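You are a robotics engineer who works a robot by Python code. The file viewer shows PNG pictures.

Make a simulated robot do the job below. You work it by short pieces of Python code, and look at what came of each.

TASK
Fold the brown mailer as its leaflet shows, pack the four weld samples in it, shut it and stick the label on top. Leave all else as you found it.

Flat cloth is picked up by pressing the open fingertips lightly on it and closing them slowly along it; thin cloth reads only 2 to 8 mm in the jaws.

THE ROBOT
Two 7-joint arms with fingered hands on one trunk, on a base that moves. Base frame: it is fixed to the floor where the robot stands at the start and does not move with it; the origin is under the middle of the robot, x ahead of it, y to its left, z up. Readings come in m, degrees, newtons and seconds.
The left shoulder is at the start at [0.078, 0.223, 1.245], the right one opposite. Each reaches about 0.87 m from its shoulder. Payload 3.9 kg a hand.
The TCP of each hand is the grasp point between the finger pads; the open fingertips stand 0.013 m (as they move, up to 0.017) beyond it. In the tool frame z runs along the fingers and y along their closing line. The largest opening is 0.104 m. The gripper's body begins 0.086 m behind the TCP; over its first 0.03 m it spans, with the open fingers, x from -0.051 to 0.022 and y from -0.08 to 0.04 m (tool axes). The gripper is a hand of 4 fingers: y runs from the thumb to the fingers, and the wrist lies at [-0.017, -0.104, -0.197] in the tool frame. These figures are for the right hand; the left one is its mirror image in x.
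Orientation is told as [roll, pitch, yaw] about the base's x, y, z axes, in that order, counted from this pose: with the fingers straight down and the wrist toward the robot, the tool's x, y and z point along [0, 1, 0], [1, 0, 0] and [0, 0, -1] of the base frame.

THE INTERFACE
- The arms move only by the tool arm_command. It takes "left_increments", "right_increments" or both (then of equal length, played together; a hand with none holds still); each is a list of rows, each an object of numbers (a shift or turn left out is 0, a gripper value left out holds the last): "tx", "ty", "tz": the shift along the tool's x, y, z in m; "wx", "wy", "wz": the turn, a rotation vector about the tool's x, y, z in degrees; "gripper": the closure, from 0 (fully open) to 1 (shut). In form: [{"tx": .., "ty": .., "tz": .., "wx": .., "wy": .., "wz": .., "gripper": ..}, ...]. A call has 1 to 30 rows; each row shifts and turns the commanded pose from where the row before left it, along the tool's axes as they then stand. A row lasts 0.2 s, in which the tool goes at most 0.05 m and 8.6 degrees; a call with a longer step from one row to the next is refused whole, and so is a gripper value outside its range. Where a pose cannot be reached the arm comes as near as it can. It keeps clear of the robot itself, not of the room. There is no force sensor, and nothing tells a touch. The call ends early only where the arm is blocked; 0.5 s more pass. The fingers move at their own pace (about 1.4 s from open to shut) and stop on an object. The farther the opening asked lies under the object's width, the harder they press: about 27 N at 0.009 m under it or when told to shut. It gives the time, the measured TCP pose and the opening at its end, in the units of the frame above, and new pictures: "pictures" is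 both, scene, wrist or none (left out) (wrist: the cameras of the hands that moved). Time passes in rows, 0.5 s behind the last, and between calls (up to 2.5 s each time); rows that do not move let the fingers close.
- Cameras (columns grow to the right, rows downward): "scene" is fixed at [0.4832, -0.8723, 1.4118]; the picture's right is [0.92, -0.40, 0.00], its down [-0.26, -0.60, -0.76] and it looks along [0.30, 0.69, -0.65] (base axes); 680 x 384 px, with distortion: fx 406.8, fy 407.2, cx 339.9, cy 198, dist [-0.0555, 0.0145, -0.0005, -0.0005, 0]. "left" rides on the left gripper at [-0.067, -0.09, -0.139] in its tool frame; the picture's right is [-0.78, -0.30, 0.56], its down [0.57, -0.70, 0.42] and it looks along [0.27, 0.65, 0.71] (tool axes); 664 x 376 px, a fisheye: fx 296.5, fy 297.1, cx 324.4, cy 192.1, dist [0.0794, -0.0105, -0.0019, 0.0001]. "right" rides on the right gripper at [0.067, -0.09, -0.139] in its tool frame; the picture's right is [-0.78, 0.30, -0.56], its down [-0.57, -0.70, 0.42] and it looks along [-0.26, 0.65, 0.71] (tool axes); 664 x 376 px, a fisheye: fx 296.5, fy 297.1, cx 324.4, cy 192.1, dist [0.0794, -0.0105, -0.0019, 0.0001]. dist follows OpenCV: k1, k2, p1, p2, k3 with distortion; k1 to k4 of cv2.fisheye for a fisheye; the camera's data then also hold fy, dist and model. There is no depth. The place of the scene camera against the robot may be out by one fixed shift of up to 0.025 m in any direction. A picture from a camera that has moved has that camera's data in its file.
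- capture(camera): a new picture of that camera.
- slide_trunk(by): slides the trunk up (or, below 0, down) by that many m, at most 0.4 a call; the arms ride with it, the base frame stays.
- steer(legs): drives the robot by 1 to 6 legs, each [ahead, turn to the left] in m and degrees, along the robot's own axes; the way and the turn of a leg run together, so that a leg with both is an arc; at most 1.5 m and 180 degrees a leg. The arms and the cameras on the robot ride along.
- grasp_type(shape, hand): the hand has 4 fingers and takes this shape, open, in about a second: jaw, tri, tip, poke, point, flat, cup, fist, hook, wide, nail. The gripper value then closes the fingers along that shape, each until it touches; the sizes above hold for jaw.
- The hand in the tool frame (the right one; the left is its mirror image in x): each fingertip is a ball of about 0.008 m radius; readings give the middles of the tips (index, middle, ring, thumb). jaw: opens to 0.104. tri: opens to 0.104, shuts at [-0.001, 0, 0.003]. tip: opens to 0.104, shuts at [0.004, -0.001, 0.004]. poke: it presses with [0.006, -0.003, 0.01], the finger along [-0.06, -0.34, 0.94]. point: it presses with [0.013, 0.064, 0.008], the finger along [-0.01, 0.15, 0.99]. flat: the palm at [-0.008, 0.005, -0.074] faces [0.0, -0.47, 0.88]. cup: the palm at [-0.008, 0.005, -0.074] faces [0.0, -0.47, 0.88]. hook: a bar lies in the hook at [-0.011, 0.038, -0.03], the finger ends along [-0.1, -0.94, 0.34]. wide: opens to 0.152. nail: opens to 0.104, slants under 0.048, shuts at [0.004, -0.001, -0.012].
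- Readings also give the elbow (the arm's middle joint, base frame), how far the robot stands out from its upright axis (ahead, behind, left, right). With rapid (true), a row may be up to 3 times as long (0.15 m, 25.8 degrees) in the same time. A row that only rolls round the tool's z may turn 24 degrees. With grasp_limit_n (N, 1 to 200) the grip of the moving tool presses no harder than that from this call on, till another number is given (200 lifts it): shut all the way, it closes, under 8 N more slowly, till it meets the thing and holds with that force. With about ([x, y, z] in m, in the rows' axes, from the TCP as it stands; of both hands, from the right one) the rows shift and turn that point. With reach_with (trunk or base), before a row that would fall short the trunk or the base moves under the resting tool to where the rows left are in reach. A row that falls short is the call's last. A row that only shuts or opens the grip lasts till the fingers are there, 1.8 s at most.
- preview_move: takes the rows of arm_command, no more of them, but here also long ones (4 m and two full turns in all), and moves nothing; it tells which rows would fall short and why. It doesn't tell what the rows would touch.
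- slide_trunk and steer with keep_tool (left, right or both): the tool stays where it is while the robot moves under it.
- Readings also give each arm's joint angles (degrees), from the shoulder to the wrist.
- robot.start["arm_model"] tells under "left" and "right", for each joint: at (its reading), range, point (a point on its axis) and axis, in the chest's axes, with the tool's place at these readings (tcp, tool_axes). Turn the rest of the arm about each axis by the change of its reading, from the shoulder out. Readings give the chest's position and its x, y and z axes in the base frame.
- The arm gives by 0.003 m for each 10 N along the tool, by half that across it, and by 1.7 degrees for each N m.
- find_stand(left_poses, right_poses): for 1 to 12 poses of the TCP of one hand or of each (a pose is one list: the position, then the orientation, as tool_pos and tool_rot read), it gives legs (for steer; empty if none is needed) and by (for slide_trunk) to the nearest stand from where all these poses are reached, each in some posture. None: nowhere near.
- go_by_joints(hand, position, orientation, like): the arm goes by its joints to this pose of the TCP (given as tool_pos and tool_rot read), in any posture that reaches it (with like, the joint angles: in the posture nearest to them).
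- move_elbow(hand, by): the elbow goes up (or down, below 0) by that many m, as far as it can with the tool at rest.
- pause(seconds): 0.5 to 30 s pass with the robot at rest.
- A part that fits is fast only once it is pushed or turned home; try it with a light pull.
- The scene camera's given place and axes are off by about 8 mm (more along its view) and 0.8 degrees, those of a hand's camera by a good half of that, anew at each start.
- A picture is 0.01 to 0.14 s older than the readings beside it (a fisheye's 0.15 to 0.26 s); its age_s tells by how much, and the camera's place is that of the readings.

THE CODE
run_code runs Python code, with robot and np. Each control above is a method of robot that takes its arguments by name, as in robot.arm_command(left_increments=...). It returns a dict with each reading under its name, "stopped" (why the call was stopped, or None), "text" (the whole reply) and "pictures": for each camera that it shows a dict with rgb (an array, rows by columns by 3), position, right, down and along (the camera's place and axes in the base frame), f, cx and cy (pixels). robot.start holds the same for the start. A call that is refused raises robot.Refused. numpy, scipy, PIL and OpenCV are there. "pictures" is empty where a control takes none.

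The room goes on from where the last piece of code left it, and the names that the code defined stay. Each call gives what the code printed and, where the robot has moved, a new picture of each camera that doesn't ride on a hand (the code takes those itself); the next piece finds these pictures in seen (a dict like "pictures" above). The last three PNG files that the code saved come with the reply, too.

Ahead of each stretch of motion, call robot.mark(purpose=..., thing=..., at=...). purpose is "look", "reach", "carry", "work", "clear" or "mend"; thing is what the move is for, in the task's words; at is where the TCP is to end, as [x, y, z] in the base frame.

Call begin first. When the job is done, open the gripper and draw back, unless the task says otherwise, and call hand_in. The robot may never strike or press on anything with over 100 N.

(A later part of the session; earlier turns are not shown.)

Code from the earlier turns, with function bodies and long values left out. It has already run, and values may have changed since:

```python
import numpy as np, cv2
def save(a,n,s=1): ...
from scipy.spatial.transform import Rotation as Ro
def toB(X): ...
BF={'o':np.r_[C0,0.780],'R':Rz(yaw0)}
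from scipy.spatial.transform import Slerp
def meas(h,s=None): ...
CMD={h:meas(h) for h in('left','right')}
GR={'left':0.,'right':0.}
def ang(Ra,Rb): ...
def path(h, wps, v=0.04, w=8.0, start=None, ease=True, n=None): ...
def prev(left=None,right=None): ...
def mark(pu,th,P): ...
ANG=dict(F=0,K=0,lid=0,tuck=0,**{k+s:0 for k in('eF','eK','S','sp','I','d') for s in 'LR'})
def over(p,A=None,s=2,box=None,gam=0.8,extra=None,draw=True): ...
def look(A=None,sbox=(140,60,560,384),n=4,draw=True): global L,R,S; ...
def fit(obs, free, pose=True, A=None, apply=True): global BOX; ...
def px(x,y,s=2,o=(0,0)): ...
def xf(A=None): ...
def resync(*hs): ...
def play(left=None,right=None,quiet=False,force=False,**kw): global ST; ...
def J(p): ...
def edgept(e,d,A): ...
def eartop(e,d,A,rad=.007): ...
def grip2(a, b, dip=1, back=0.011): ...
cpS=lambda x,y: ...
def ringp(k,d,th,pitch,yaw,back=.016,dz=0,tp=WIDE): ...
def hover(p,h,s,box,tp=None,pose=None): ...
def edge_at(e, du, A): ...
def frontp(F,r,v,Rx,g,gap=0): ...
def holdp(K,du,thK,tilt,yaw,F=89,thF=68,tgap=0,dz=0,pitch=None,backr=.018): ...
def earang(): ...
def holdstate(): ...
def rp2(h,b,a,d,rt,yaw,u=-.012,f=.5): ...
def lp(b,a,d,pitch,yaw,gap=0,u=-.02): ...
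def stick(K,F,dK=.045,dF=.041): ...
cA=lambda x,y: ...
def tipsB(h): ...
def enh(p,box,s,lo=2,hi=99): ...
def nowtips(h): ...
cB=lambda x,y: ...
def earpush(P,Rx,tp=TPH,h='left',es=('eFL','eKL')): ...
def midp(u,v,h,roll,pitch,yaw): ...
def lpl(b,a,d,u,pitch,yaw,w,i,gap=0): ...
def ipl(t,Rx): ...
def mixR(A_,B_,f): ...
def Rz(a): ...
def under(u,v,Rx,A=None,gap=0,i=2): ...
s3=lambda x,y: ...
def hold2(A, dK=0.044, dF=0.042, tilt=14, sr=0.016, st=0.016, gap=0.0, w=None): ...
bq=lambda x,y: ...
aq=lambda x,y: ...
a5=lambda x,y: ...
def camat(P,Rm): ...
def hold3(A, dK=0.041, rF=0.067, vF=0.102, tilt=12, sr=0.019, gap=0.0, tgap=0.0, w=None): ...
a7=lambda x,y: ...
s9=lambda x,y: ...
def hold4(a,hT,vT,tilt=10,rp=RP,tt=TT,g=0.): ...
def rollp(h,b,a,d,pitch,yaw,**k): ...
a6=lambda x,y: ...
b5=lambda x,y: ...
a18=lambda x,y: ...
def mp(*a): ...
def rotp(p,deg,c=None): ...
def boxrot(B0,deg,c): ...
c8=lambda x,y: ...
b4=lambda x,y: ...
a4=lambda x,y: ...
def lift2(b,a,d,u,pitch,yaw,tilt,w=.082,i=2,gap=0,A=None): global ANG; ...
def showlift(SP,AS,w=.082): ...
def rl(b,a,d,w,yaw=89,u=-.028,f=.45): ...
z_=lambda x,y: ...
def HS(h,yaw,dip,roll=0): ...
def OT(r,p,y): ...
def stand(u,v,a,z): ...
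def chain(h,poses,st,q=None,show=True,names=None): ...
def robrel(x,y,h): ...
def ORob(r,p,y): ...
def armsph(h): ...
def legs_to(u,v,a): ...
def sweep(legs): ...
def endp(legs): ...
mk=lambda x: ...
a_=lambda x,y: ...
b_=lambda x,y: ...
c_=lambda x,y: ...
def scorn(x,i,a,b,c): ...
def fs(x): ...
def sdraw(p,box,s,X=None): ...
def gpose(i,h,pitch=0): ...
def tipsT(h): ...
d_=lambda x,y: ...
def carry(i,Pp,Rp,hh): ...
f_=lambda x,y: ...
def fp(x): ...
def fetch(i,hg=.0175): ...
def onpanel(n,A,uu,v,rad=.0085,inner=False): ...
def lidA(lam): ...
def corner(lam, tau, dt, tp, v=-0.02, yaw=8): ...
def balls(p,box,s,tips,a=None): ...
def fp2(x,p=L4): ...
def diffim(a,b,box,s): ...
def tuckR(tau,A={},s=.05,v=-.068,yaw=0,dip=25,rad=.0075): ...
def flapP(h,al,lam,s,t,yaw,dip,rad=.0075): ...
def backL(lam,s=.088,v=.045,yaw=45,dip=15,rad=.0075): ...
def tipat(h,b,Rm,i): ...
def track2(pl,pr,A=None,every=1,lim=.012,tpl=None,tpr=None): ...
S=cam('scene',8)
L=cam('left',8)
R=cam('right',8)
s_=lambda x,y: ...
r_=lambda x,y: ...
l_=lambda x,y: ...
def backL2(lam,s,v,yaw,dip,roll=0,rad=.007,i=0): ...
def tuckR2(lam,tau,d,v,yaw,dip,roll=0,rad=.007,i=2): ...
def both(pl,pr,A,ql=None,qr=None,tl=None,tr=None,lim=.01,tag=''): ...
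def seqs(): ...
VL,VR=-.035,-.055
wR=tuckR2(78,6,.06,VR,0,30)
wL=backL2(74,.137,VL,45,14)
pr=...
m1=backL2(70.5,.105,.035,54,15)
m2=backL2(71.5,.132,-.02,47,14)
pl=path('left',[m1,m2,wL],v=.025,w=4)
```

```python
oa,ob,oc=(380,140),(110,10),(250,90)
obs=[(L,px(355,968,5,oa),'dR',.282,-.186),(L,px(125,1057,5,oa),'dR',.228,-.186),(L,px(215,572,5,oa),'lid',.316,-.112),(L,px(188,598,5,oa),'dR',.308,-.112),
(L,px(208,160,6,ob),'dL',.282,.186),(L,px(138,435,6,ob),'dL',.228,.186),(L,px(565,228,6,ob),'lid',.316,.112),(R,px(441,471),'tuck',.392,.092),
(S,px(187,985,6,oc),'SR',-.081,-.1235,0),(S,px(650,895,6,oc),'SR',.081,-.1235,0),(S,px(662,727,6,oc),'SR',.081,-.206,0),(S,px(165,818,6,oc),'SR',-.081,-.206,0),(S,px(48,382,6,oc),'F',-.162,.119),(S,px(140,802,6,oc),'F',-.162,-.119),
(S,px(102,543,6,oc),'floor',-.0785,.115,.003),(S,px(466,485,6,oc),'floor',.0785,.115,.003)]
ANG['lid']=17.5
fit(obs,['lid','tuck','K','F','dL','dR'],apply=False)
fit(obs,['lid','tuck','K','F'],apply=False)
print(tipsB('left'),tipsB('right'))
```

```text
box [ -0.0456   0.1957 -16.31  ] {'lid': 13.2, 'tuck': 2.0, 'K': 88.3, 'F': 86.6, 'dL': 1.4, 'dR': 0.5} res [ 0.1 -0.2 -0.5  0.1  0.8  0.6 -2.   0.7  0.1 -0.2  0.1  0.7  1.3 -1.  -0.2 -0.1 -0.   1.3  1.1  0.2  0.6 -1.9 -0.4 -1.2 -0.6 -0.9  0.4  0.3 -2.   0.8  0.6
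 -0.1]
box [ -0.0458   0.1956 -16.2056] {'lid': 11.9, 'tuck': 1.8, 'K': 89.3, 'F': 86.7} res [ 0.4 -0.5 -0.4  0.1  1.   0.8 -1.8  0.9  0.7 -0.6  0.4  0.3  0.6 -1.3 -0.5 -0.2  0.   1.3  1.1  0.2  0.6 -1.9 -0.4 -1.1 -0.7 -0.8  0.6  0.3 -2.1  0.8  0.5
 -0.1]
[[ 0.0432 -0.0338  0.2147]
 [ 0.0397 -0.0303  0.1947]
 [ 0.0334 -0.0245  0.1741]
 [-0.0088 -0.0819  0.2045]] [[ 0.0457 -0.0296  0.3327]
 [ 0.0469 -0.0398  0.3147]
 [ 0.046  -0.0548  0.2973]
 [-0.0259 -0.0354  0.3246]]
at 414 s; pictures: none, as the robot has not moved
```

```python
fit(obs,['lid','tuck','K','F','dL','dR'])
P0={h:meas(h) for h in('left','right')}
mark('mend','tuck flap of the lid (square the robot to the turned box)',P0['right'][0])
ST=robot.steer(legs=[[-.06,-12]],keep_tool='both');print(ST['text'])
for h in P0: print(h,np.round((meas(h)[0]-P0[h][0])@BF['R']*1000,1),ang(meas(h)[1],P0[h][1]))
```

```text
box [ -0.0456   0.1957 -16.31  ] {'lid': 13.2, 'tuck': 2.0, 'K': 88.3, 'F': 86.6, 'dL': 1.4, 'dR': 0.5} res [ 0.1 -0.2 -0.5  0.1  0.8  0.6 -2.   0.7  0.1 -0.2  0.1  0.7  1.3 -1.  -0.2 -0.1 -0.   1.3  1.1  0.2  0.6 -1.9 -0.4 -1.2 -0.6 -0.9  0.4  0.3 -2.   0.8  0.6
 -0.1]
t: 416.7
left_tool_pos: [0.6969, -0.2881, 0.9861]
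left_tool_rot: [-76.0, 0.0, 39.0]
left_gripper_width: 0.0538
left_shape: wide
left_fingertips: [[-0.0097, 0.0352, 0.0037], [0.0109, 0.0352, 0.0037], [0.0329, 0.0348, 0.0003], [0.0007, -0.0356, 0.0029]]
left_joint angles: [19.6, 16.9, -46.2, 94.1, -44.6, -46.7, 154.5]
left_elbow: [0.2845, 0.0643, 0.9601]
right_tool_pos: [0.6952, -0.2725, 1.105]
right_tool_rot: [59.8, 0.1, -6.3]
right_gripper_width: 0.057
right_shape: jaw
right_fingertips: [[0.0099, 0.0348, 0.0039], [-0.0108, 0.0359, 0.0041], [-0.0334, 0.0356, -0.0005], [0.0002, -0.0369, 0.0029]]
right_joint angles: [38.7, 43.5, -31.8, 110.1, 57.4, -45.4, 75.4]
right_elbow: [0.2868, -0.6079, 1.0735]
trunk travel left (down, up): [-0.672, 0.268]
robot x, y, heading: [0.0616, -0.1918, -6.4]
stands out: [0.708, 0.237, 0.353, 0.466]
chest position: [0.0605, -0.1921, 1.2189]
chest axes: [[0.9939, -0.1102, -0.0002], [0.1102, 0.9939, -0.0001], [0.0002, 0.0, 1.0]]
left [0.3 0.2 0.1] 0.3462083936200466
right [ 0.2 -1.2 -1. ] 0.2236067750451294
at 417 s; pictures: scene
```

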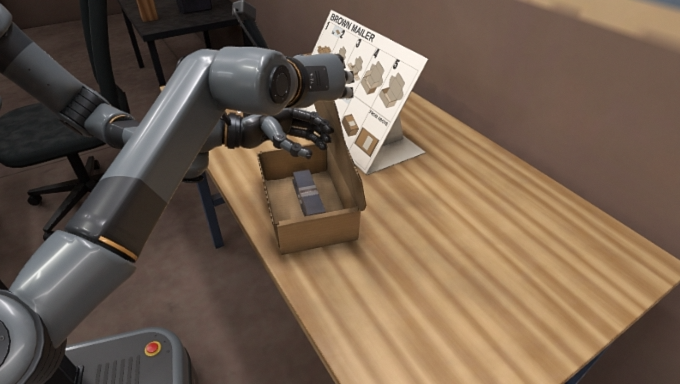

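```python
resync();look()
print(tipsB('left'),tipsB('right'))
ANG['K']=87
ql=qr=None
for tau,s in((2,.137),(20,.137),(35,.137),(50,.132),(65,.12),(80,.105),(90,.095),(105,.08)):
    ql,qr=both(backL2(74.5,s,-.04,45,14),tuckR2(74.5,tau,.062,VR,0,30),{'lid':lidA(74.5),'tuck':tau},ql,qr,tag='tau%d'%tau)
print(toB(backL2(74.5,.137,-.04,45,14)[0]),toB(CMD['left'][0]),toB(tuckR2(74.5,2,.062,VR,0,30)[0]),toB(CMD['right'][0]))
```

```text
left resync: cmd-meas mm [-0.3 -0.5 -0.4] tip res 0.6
right resync: cmd-meas mm [-0.8  0.6  0.2] tip res 0.4
[[ 0.0425 -0.0348  0.2146]
 [ 0.0389 -0.0314  0.1946]
 [ 0.0324 -0.0256  0.1741]
 [-0.0092 -0.0834  0.2047]] [[ 0.0449 -0.032   0.3315]
 [ 0.046  -0.0422  0.3135]
 [ 0.0459 -0.0576  0.2963]
 [-0.0268 -0.0384  0.3238]]
LR64(6,33) tau2 | l [11, 3, -36, 93, -49, -38, 140] m26 lid:-1(#7) tuck:9(#6) | r [37, 43, -31, 113, 55, -46, 77] m31 tuck:-1(#33)
LR56(50,45) tau20 | l [9, -2, -32, 92, -50, -35, 134] m21 lid:-1(#7) tuck:9(#6) | r [33, 44, -31, 117, 52, -46, 79] m27 tuck:-1(#33)
LR42(50,45) tau35 | l [8, -4, -31, 92, -50, -34, 133] m19 lid:-1(#7) tuck:9(#5) | r [30, 44, -30, 119, 50, -46, 79] m24 tuck:0(#33)
LR30(50,44) tau50 | l [8, -4, -30, 91, -51, -33, 133] m18 lid:0(#7) | r [27, 43, -30, 121, 48, -46, 79] m23 tuck:-1(#33)
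LR20(50,44) tau65 | l [7, -5, -29, 89, -53, -30, 135] m17 lid:0(#7) | r [25, 42, -31, 121, 46, -45, 78] m22 tuck:-1(#33)
LR13(50,44) tau80 | l [7, -6, -28, 86, -57, -27, 137] m16 lid:0(#7) tuck:7(#11) | r [23, 41, -31, 121, 45, -44, 77] m22 tuck:-1(#33)
LR11(50,44) tau90 | l [7, -7, -26, 84, -60, -25, 139] m15 lid:-1(#7) tuck:4(#10) | r [22, 41, -31, 120, 45, -43, 76] m23 tuck:-1(#33)
LR12(50,44) tau105 | l [7, -8, -24, 80, -65, -22, 144] m14 lid:0(#7) tuck:0(#11) | r [21, 40, -32, 118, 44, -41, 74] m25 tuck:0(#33)
[ 0.0134 -0.0608  0.2061] [ 0.0134 -0.0565  0.2057] [-0.0019 -0.0383  0.3237] [ 0.0093 -0.0402  0.3252]
at 417 s; pictures: scene, l.png, r.png, s.png
```

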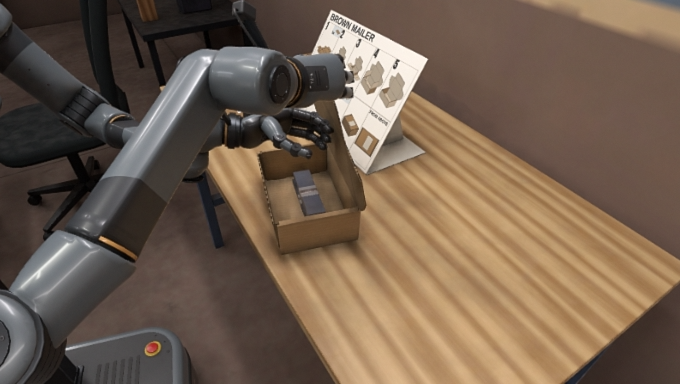

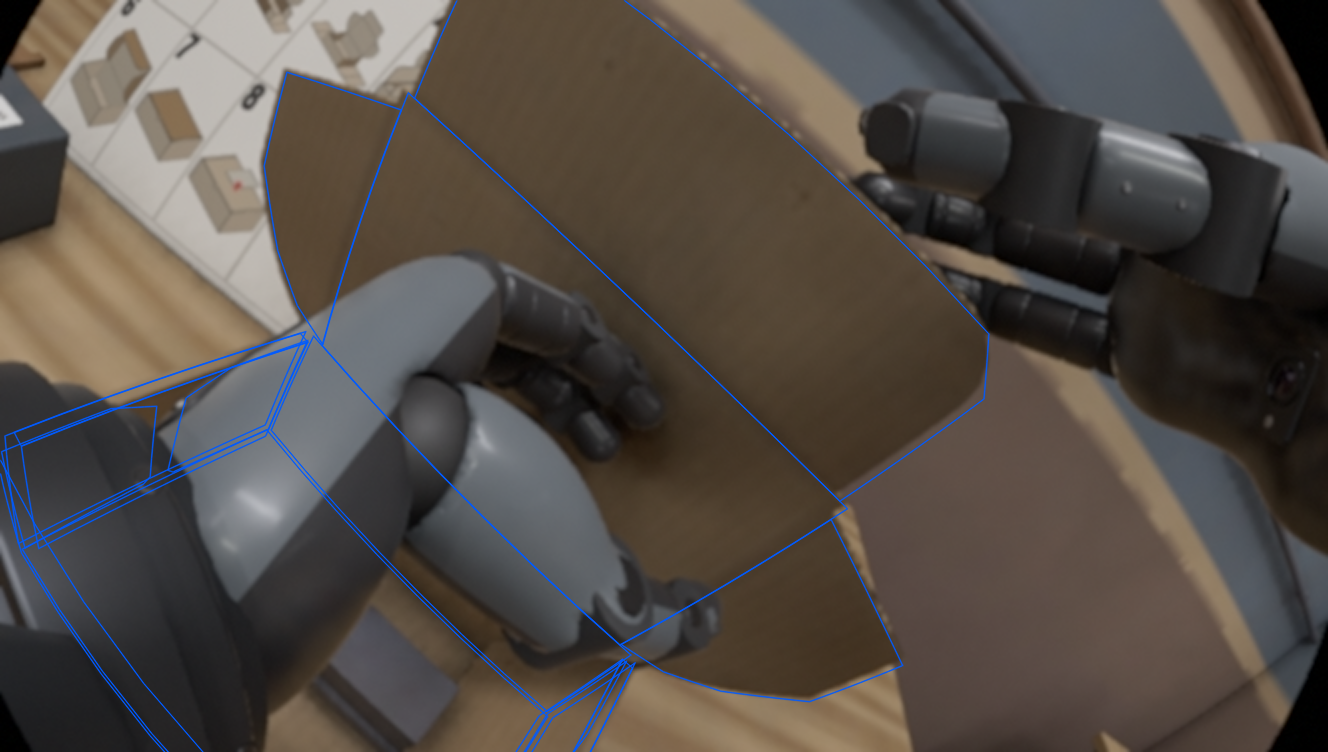

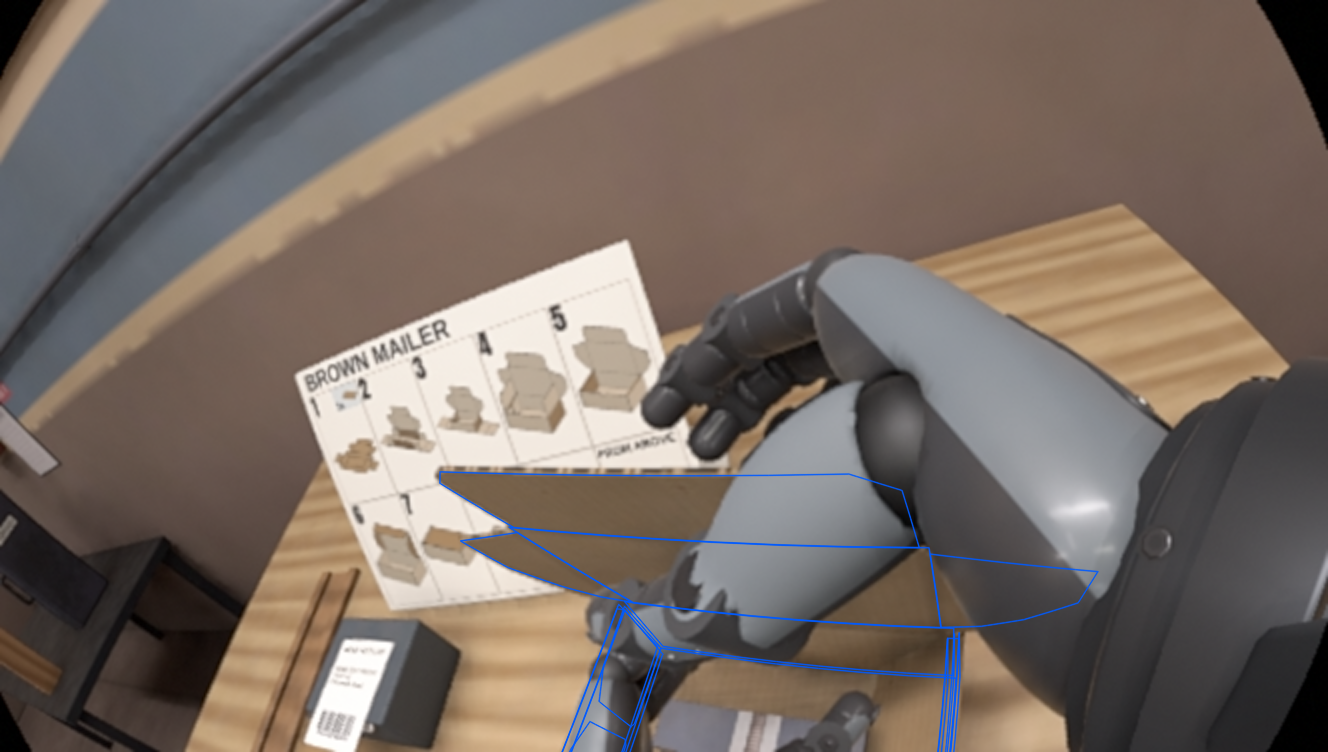

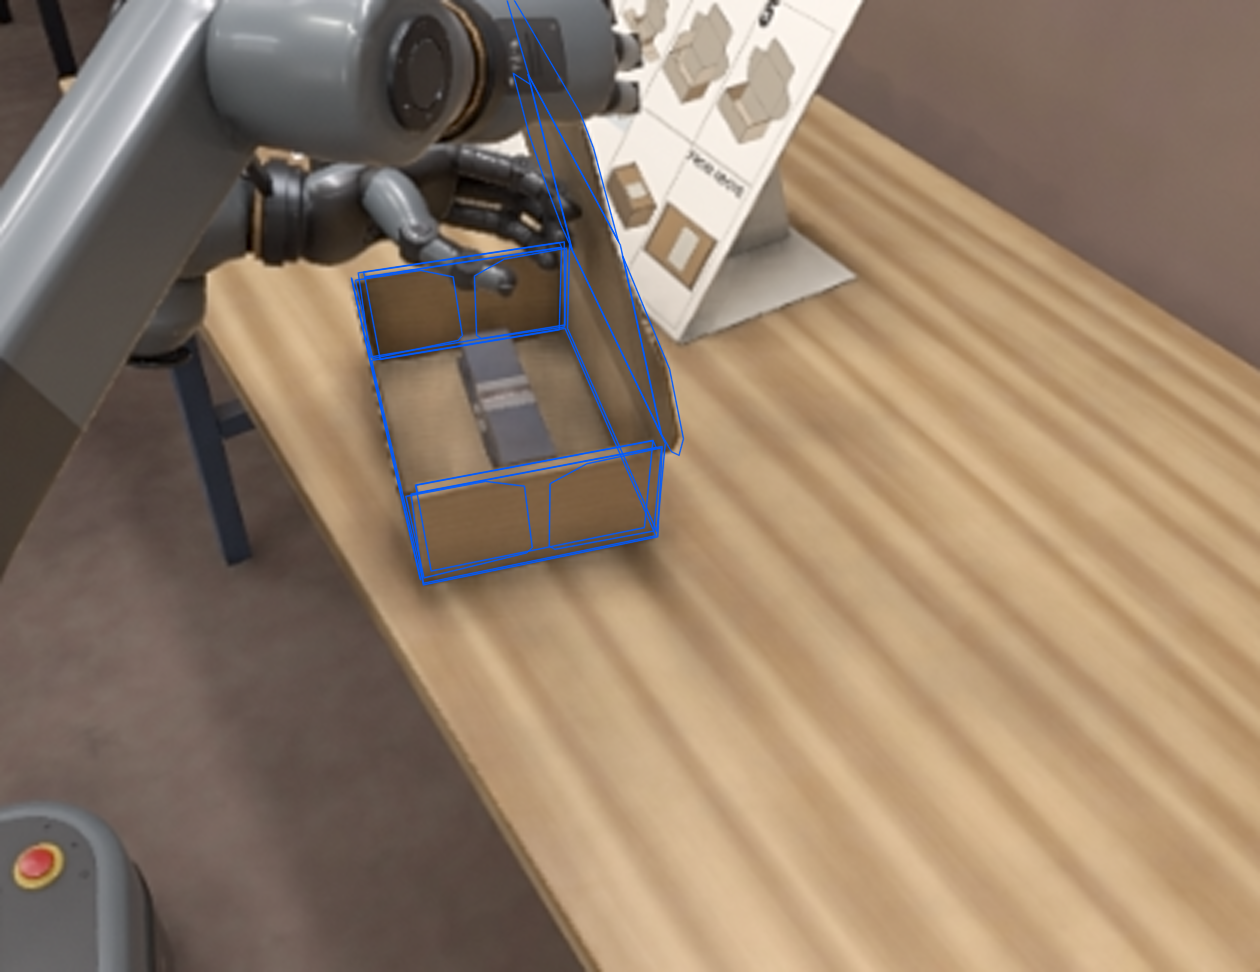

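```python
pr=path('right',[tuckR2(74.5,t,.063,-.056,0,30) for t in(4,15,25,35)],v=.012)
mark('work','tuck flap of the lid',pr[-1][0])
play(None,pr)
look({'lid':lidA(74.5),'tuck':35})
```

```text
left B [ 0.0121 -0.0554  0.2049] err mm [-1.3  1.  -0.8] deg 0.3 w 0.0516 q [19.2, 16.8, -46.3, 94.4, -45.0, -47.1, 154.7]
right B [-0.0323 -0.04    0.3089] err mm [ 2.5 -0.7 -0.2] deg 0.5 w 0.0575 q [30.9, 44.9, -31.1, 119.2, 50.1, -45.3, 80.0]
at 419 s; pictures: scene, l.png, r.png, s.png
```

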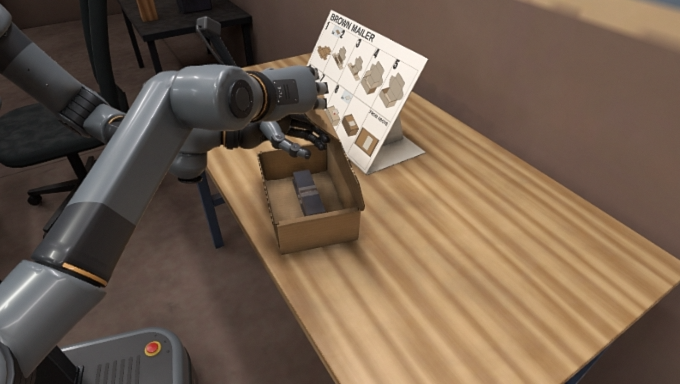

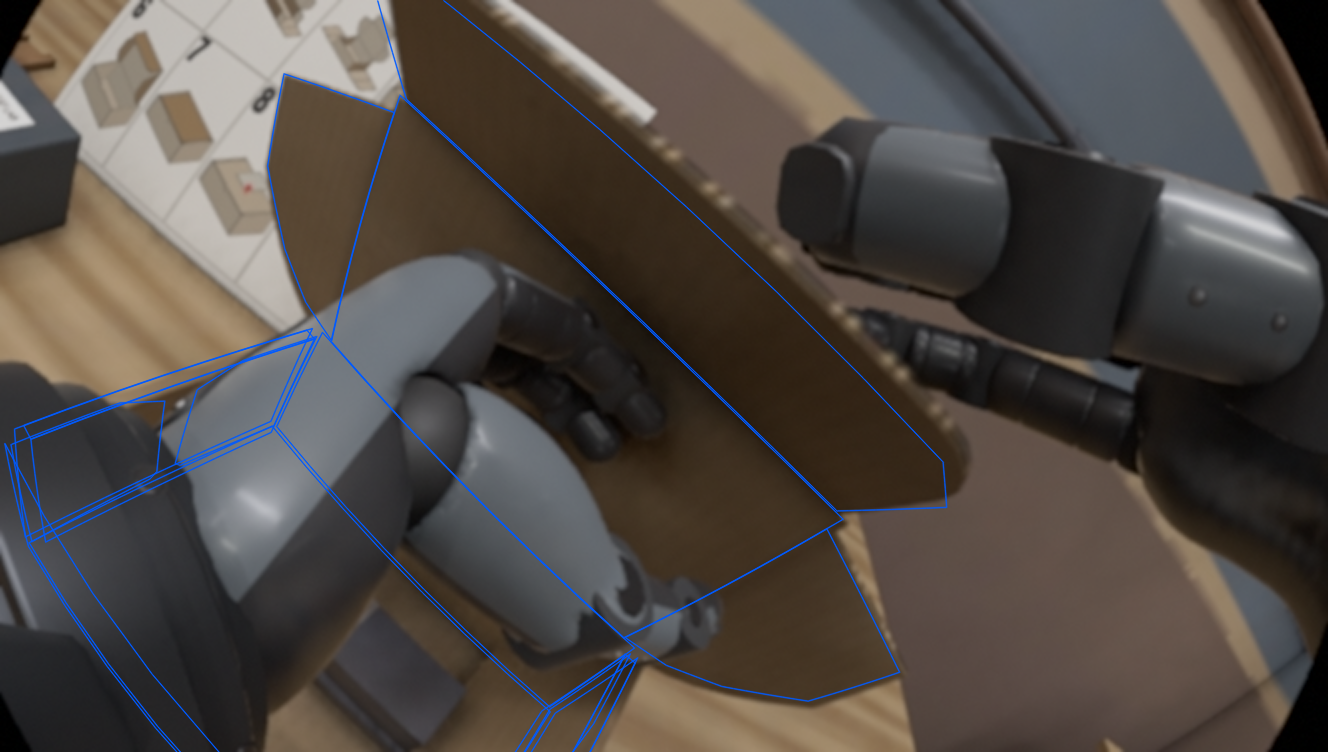

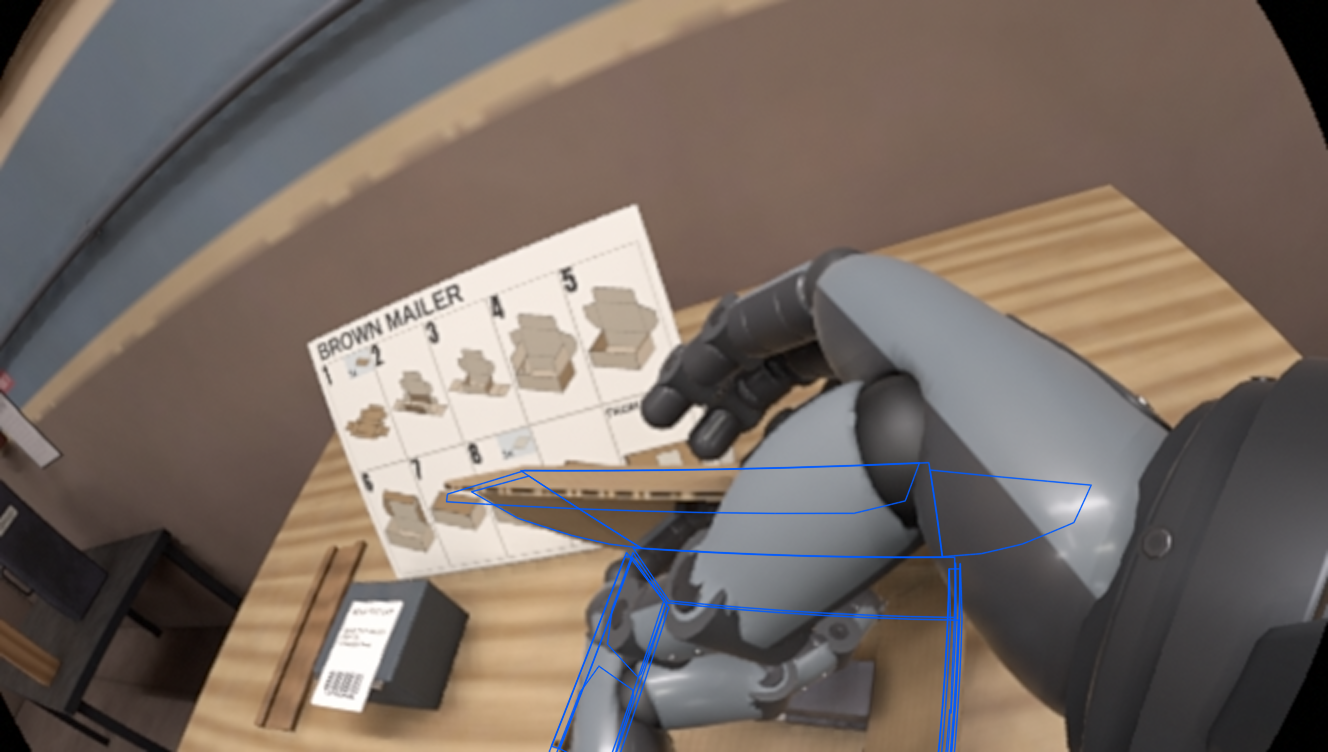

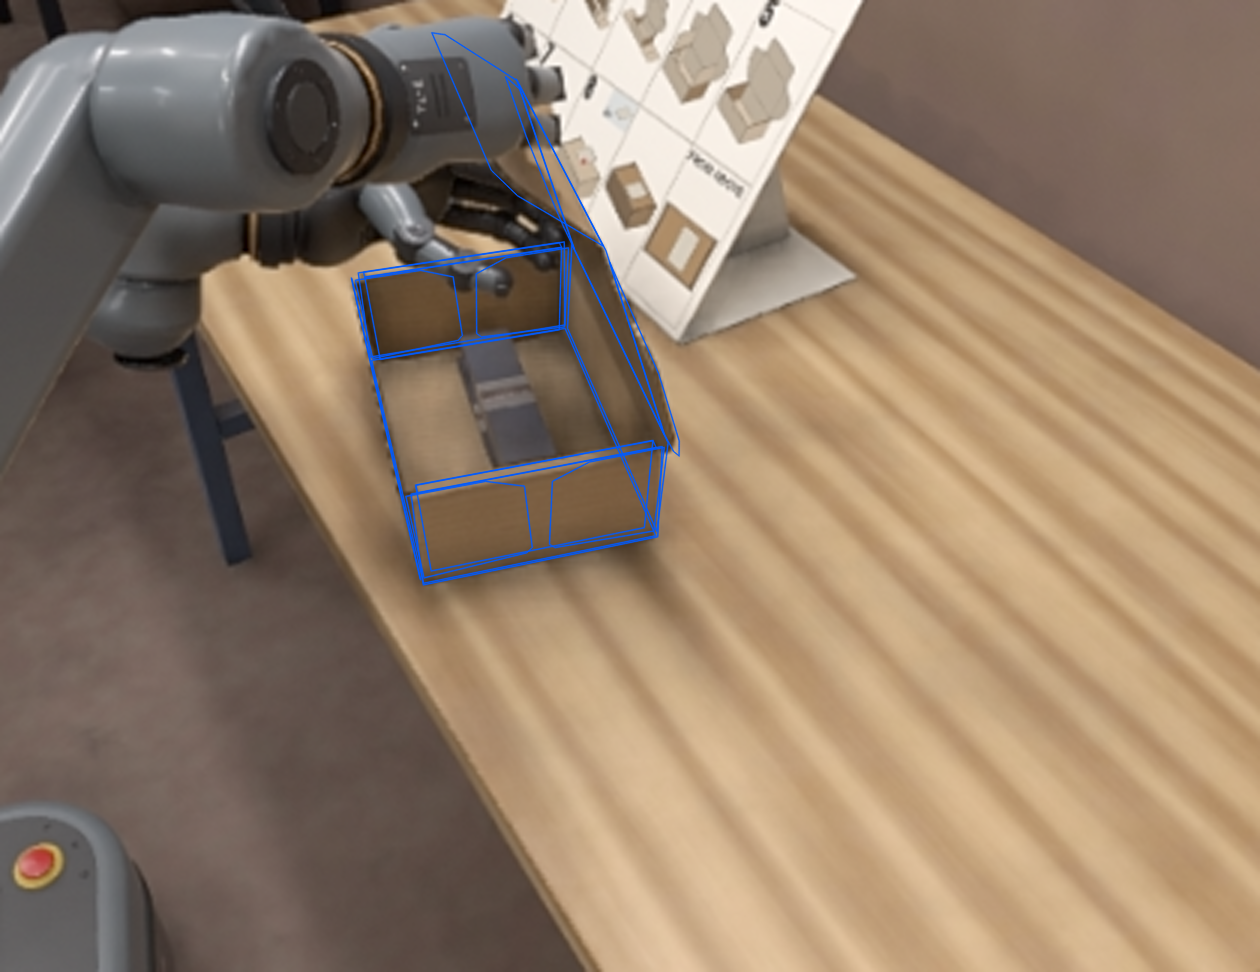

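```python
print(ST['left_fingertips'],ST['right_fingertips']);print(tipsB('left'),tipsB('right'))
def flat(n,A,b):
    X=xf(A)[n];return X[0].T@(np.array(b)-X[1])
for t in(25,27,29,31): print(t,flat('tuck',{'lid':lidA(74.5),'tuck':t},tipsB('right')[2]))
print(flat('lid',{'lid':lidA(74.5)},tipsB('left')[0]))
save(over(L,{'lid':lidA(74.3),'tuck':28.5}),'l.png')
```

```text
[[-0.0094, 0.0315, 0.0042], [0.0109, 0.0352, 0.0037], [0.0329, 0.0348, 0.0003], [0.0007, -0.0356, 0.0029]] [[0.0099, 0.0348, 0.0039], [-0.0108, 0.0359, 0.0041], [-0.0329, 0.0369, 0.0013], [0.0002, -0.0369, 0.0029]]
[[ 0.0385 -0.0371  0.2131]
 [ 0.0372 -0.0307  0.1935]
 [ 0.0308 -0.025   0.173 ]
 [-0.0106 -0.083   0.2035]] [[ 0.0024 -0.0317  0.3158]
 [ 0.0037 -0.042   0.2978]
 [ 0.0048 -0.0555  0.2801]
 [-0.0692 -0.0374  0.3073]]
25 [ 0.3772 -0.0555  0.0018]
27 [ 0.3771 -0.0555 -0.0004]
29 [ 0.377  -0.0555 -0.0025]
31 [ 0.3767 -0.0555 -0.0046]
[ 0.2984 -0.0371  0.0132]
at 419 s; pictures: l.png
```

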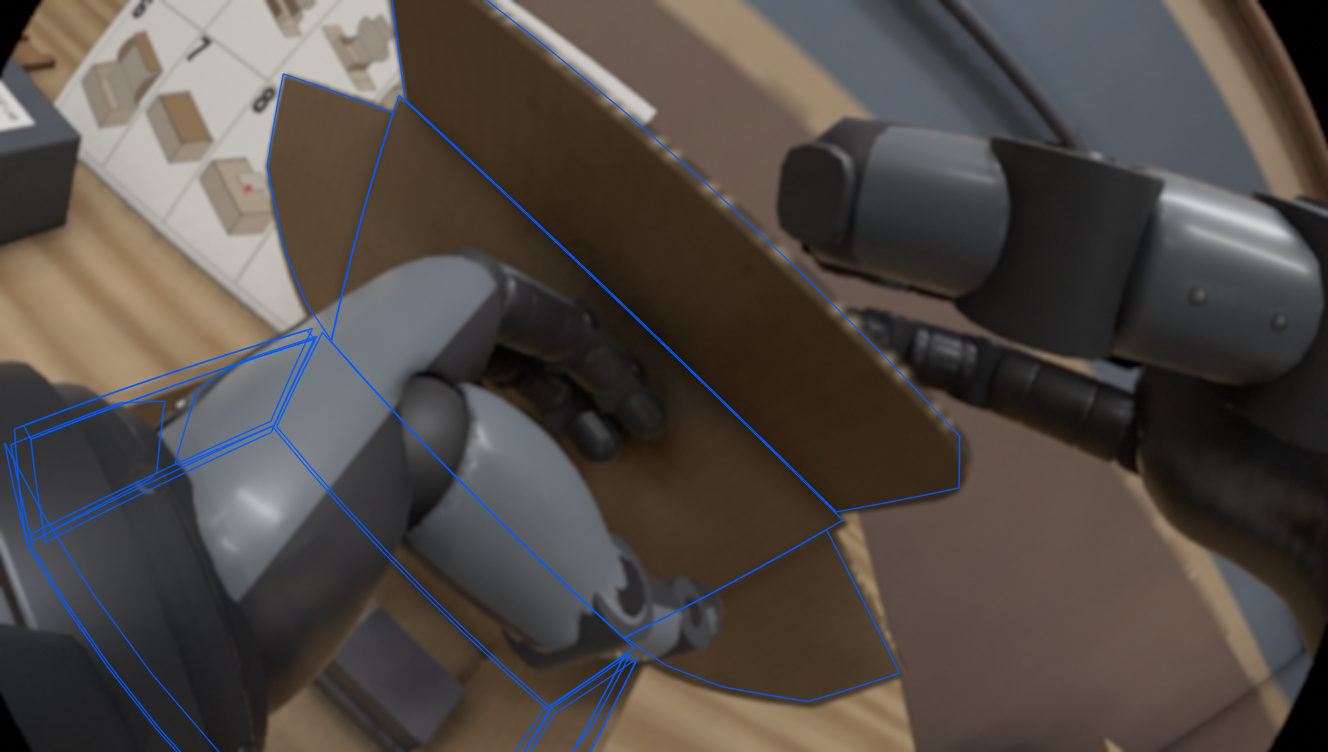

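```python
taus=[40,46,53,61,69,77,85,92,98,103,106]
ss=np.interp(taus,[40,46,55,65,80,90,106],[.137,.136,.129,.117,.099,.087,.072]);lams=np.interp(taus,[40,80,106],[74.5,74.3,73.5])
pr=[(*tuckR2(73,t,.061,-.056,0,30),GR['right']) for t in np.array(taus)-np.interp(taus,[40,106],[3,0])]
pl=[(*backL2(l,s,-.036,45,14),GR['left']) for l,s in zip(lams,ss)]
print([np.round(toB(p[0])-toB(CMD[h][0]),4) for h,p in(('left',pl[0]),('right',pr[0]))])
track2(pl,pr,[{'lid':lidA(73),'tuck':t-3} for t in taus],every=2)
```

```text
[array([-0.    , -0.0003,  0.0004]), array([-0.0051, -0.    , -0.005 ])]
0 LR37  | l [0.043, -0.036, 0.214] q4 93 m27 lid:-5(#7) tuck:6(#5) | r [-0.004, -0.031, 0.311] q4 120 m23 tuck:0(#33)
2 LR27  | l [0.044, -0.036, 0.208] q4 91 m22 lid:-4(#7) tuck:9(#3) | r [-0.013, -0.031, 0.299] q4 121 m22 tuck:-1(#33)
4 LR15  | l [0.049, -0.036, 0.19] q4 87 m18 lid:-4(#7) | r [-0.02, -0.031, 0.282] q4 121 m22 tuck:-1(#33)
6 LR9  | l [0.054, -0.036, 0.172] q4 83 m15 lid:-3(#7) tuck:11(#10) | r [-0.022, -0.031, 0.265] q4 121 m22 tuck:-2(#33)
8 LR8  | l [0.057, -0.036, 0.159] q4 80 m14 lid:-2(#7) tuck:8(#10) | r [-0.02, -0.031, 0.25] q4 119 m24 tuck:-3(#33)
10 LR9  | l [0.059, -0.036, 0.151] q4 78 m14 lid:-2(#7) tuck:7(#10) | r [-0.016, -0.031, 0.242] q4 118 m25 tuck:-3(#33)
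at 419 s; pictures: none, as the robot has not moved
```

```python
yws=np.interp(taus,[35,80],[45,37])
pl=[(*backL2(l,s,-.034,y,14),GR['left']) for l,s,y in zip(lams,ss,yws)]
track2(pl,pr,[{'lid':lidA(73),'tuck':t-3} for t in taus],every=2)
mark('work','tuck flap of the lid',pr[-1][0])
play(pl,pr)
print(ST['left_fingertips'],ST['right_fingertips']);print(tipsB('left'),tipsB('right'))
look({'lid':lidA(74),'tuck':100})
```

```text
0 LR38  | l [0.043, -0.034, 0.214] q4 94 m28 lid:-5(#7) tuck:6(#5) | r [-0.004, -0.031, 0.311] q4 120 m23 tuck:0(#33)
2 LR30  | l [0.044, -0.034, 0.208] q4 93 m24 lid:-4(#7) tuck:8(#3) | r [-0.013, -0.031, 0.299] q4 121 m22 tuck:-1(#33)
4 LR21  | l [0.049, -0.034, 0.19] q4 90 m21 lid:-4(#7) | r [-0.02, -0.031, 0.282] q4 121 m22 tuck:-1(#33)
6 LR18  | l [0.054, -0.034, 0.172] q4 87 m20 lid:-3(#7) tuck:11(#10) | r [-0.022, -0.031, 0.265] q4 121 m22 tuck:-2(#33)
8 LR18  | l [0.057, -0.034, 0.159] q4 85 m17 lid:-2(#7) tuck:7(#10) | r [-0.02, -0.031, 0.25] q4 119 m24 tuck:-3(#33)
10 LR19  | l [0.059, -0.034, 0.151] q4 83 m15 lid:-2(#7) tuck:5(#10) | r [-0.016, -0.031, 0.242] q4 118 m25 tuck:-3(#33)
left B [ 0.0282 -0.0493  0.1427] err mm [ 1.2  1.3 -0.3] deg 0.4 w 0.0537 q [13.9, 11.2, -36.1, 82.1, -51.7, -22.6, 153.3]
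right B [-0.054  -0.0381  0.2364] err mm [-1.5  1.2  1.1] deg 0.2 w 0.0574 q [22.2, 42.8, -34.7, 118.7, 43.5, -38.7, 77.4]
[[-0.0104, 0.0342, 0.0048], [0.0109, 0.0352, 0.0037], [0.0329, 0.0348, 0.0003], [0.0007, -0.0356, 0.0029]] [[0.0099, 0.0348, 0.0039], [-0.0108, 0.0359, 0.0041], [-0.0324, 0.0365, 0.0001], [0.0002, -0.0369, 0.0029]]
[[ 0.0598 -0.0343  0.1515]
 [ 0.0568 -0.0288  0.131 ]
 [ 0.0512 -0.0223  0.1105]
 [ 0.0014 -0.0729  0.1415]] [[-0.0192 -0.0297  0.2431]
 [-0.0181 -0.04    0.2251]
 [-0.0174 -0.0542  0.2084]
 [-0.0909 -0.0356  0.2351]]
at 422 s; pictures: scene, l.png, r.png, s.png
```

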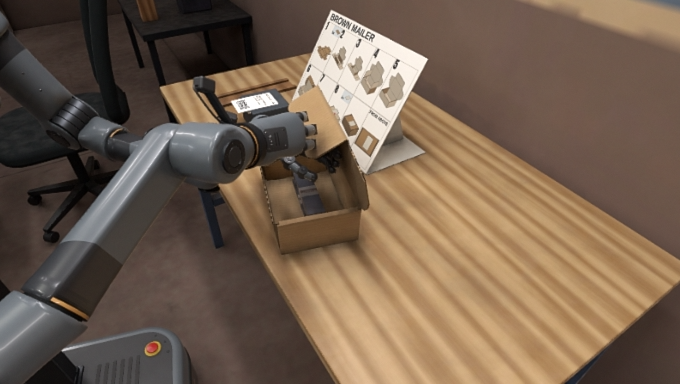

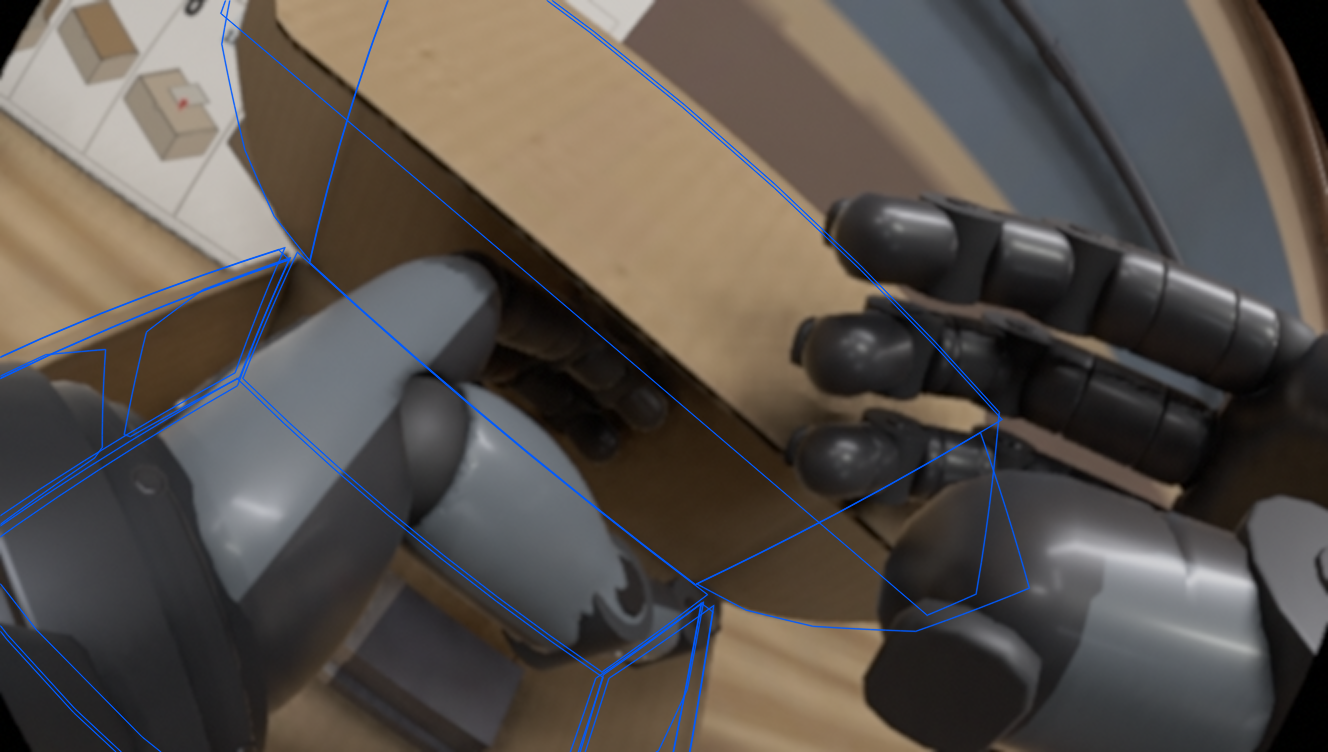

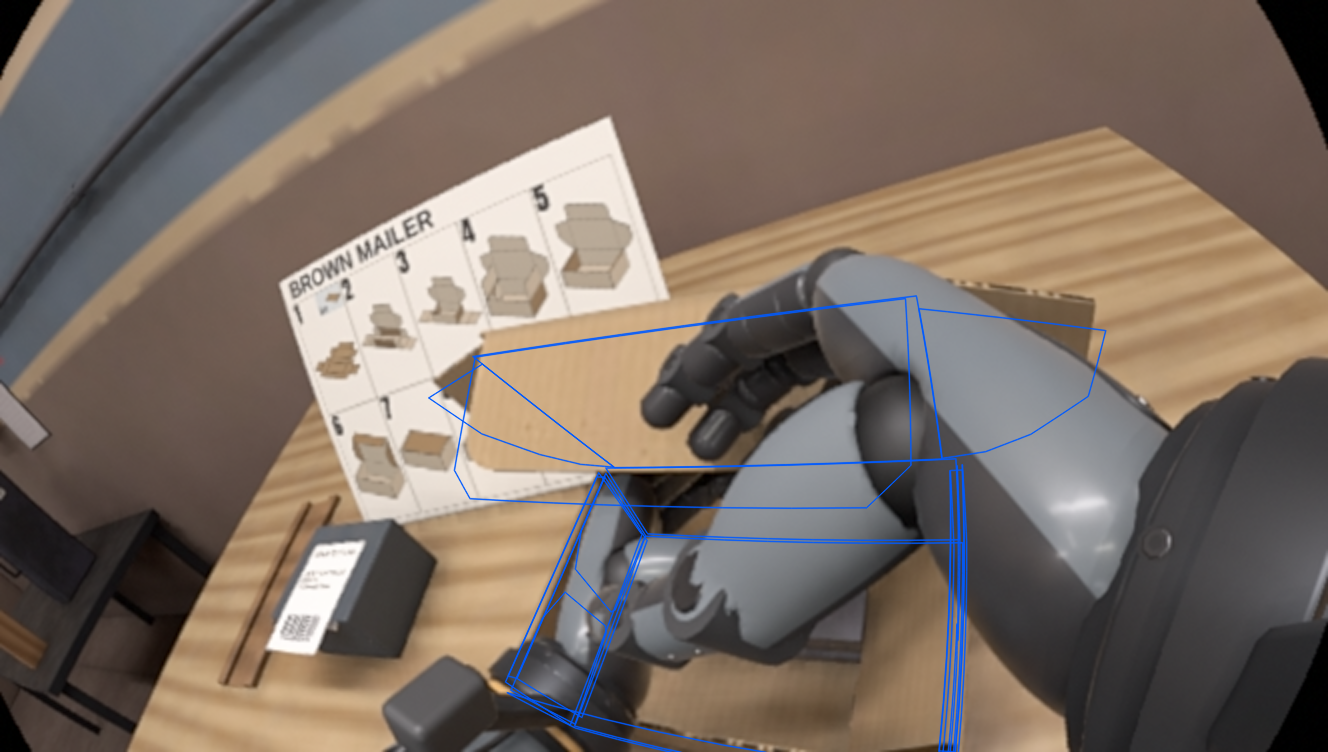

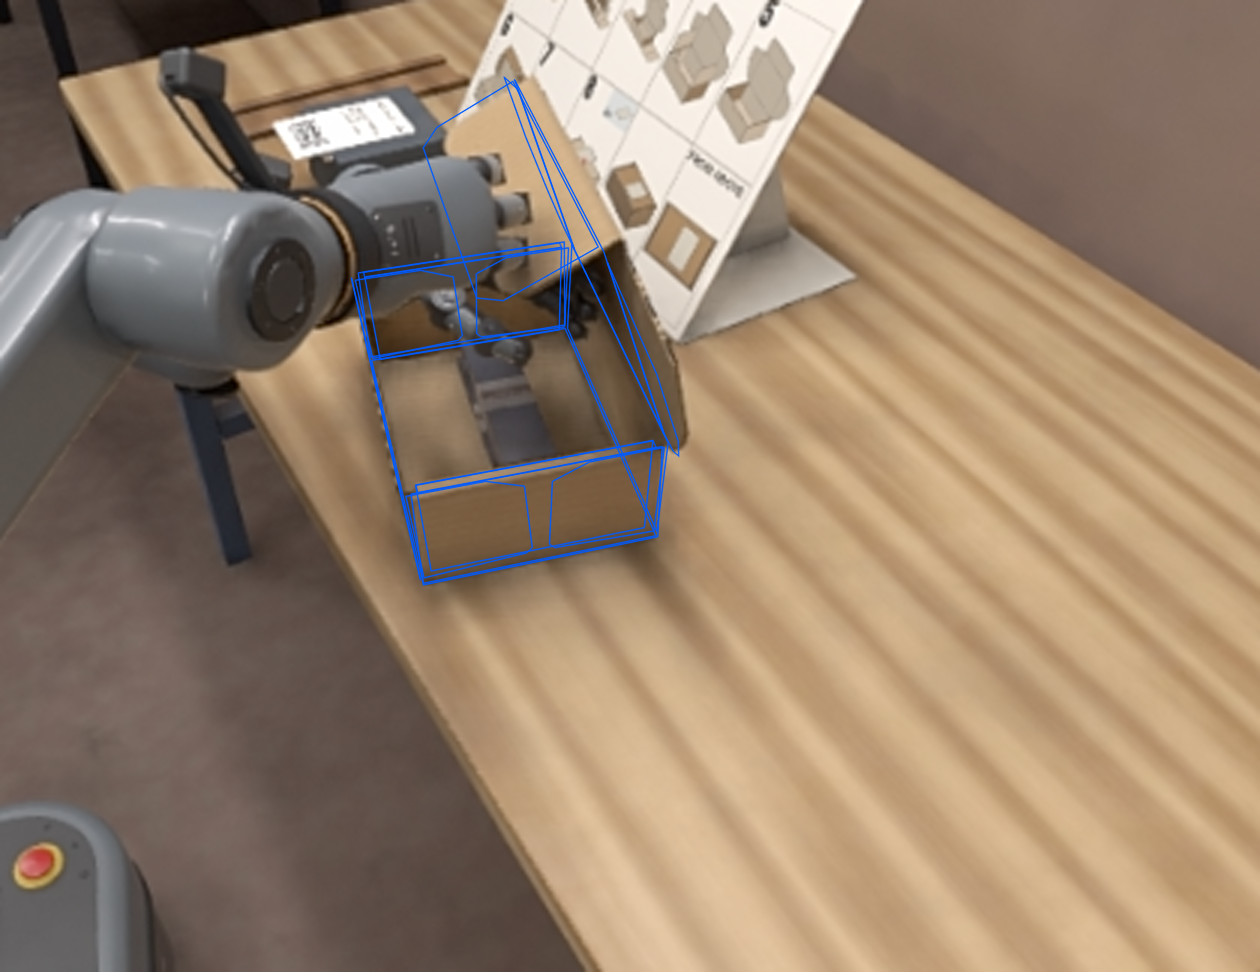

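```python
sb=(140,60)
obs=[(R,px(484,333),'lid',.316,.112,0),(R,px(433,381),'dL',.282,.186),(R,px(1095,300),'dR',.282,-.186),(R,px(492,470),'tuck',.392,.082,0),(S,px(623,240,3,sb),'lid',.316,-.112,0),(S,px(526,77,3,sb),'lid',.316,.112,0),(L,px(790,455),'tuck',.392,-.045,0)]
ANG['tuck']=100
fit(obs[:6],['lid','tuck'],pose=False)
print(180-ANG['K']-ANG['lid'],flat('tuck',{},tipsB('right')[2]),flat('lid',{},tipsB('left')[0]))
save(over(L),'l.png');save(over(R),'r.png')
```

```text
box [ -0.0456   0.1957 -16.31  ] {'lid': 13.4, 'tuck': 105.9} res [-0.4 -0.6  0.8  1.   2.1  3.9  0.  -0.   2.7  0.6  3.6 -1.7]
79.63519744539092 [ 0.395  -0.0542 -0.0053] [ 0.2325 -0.0343  0.0155]
at 422 s; pictures: l.png, r.png
```

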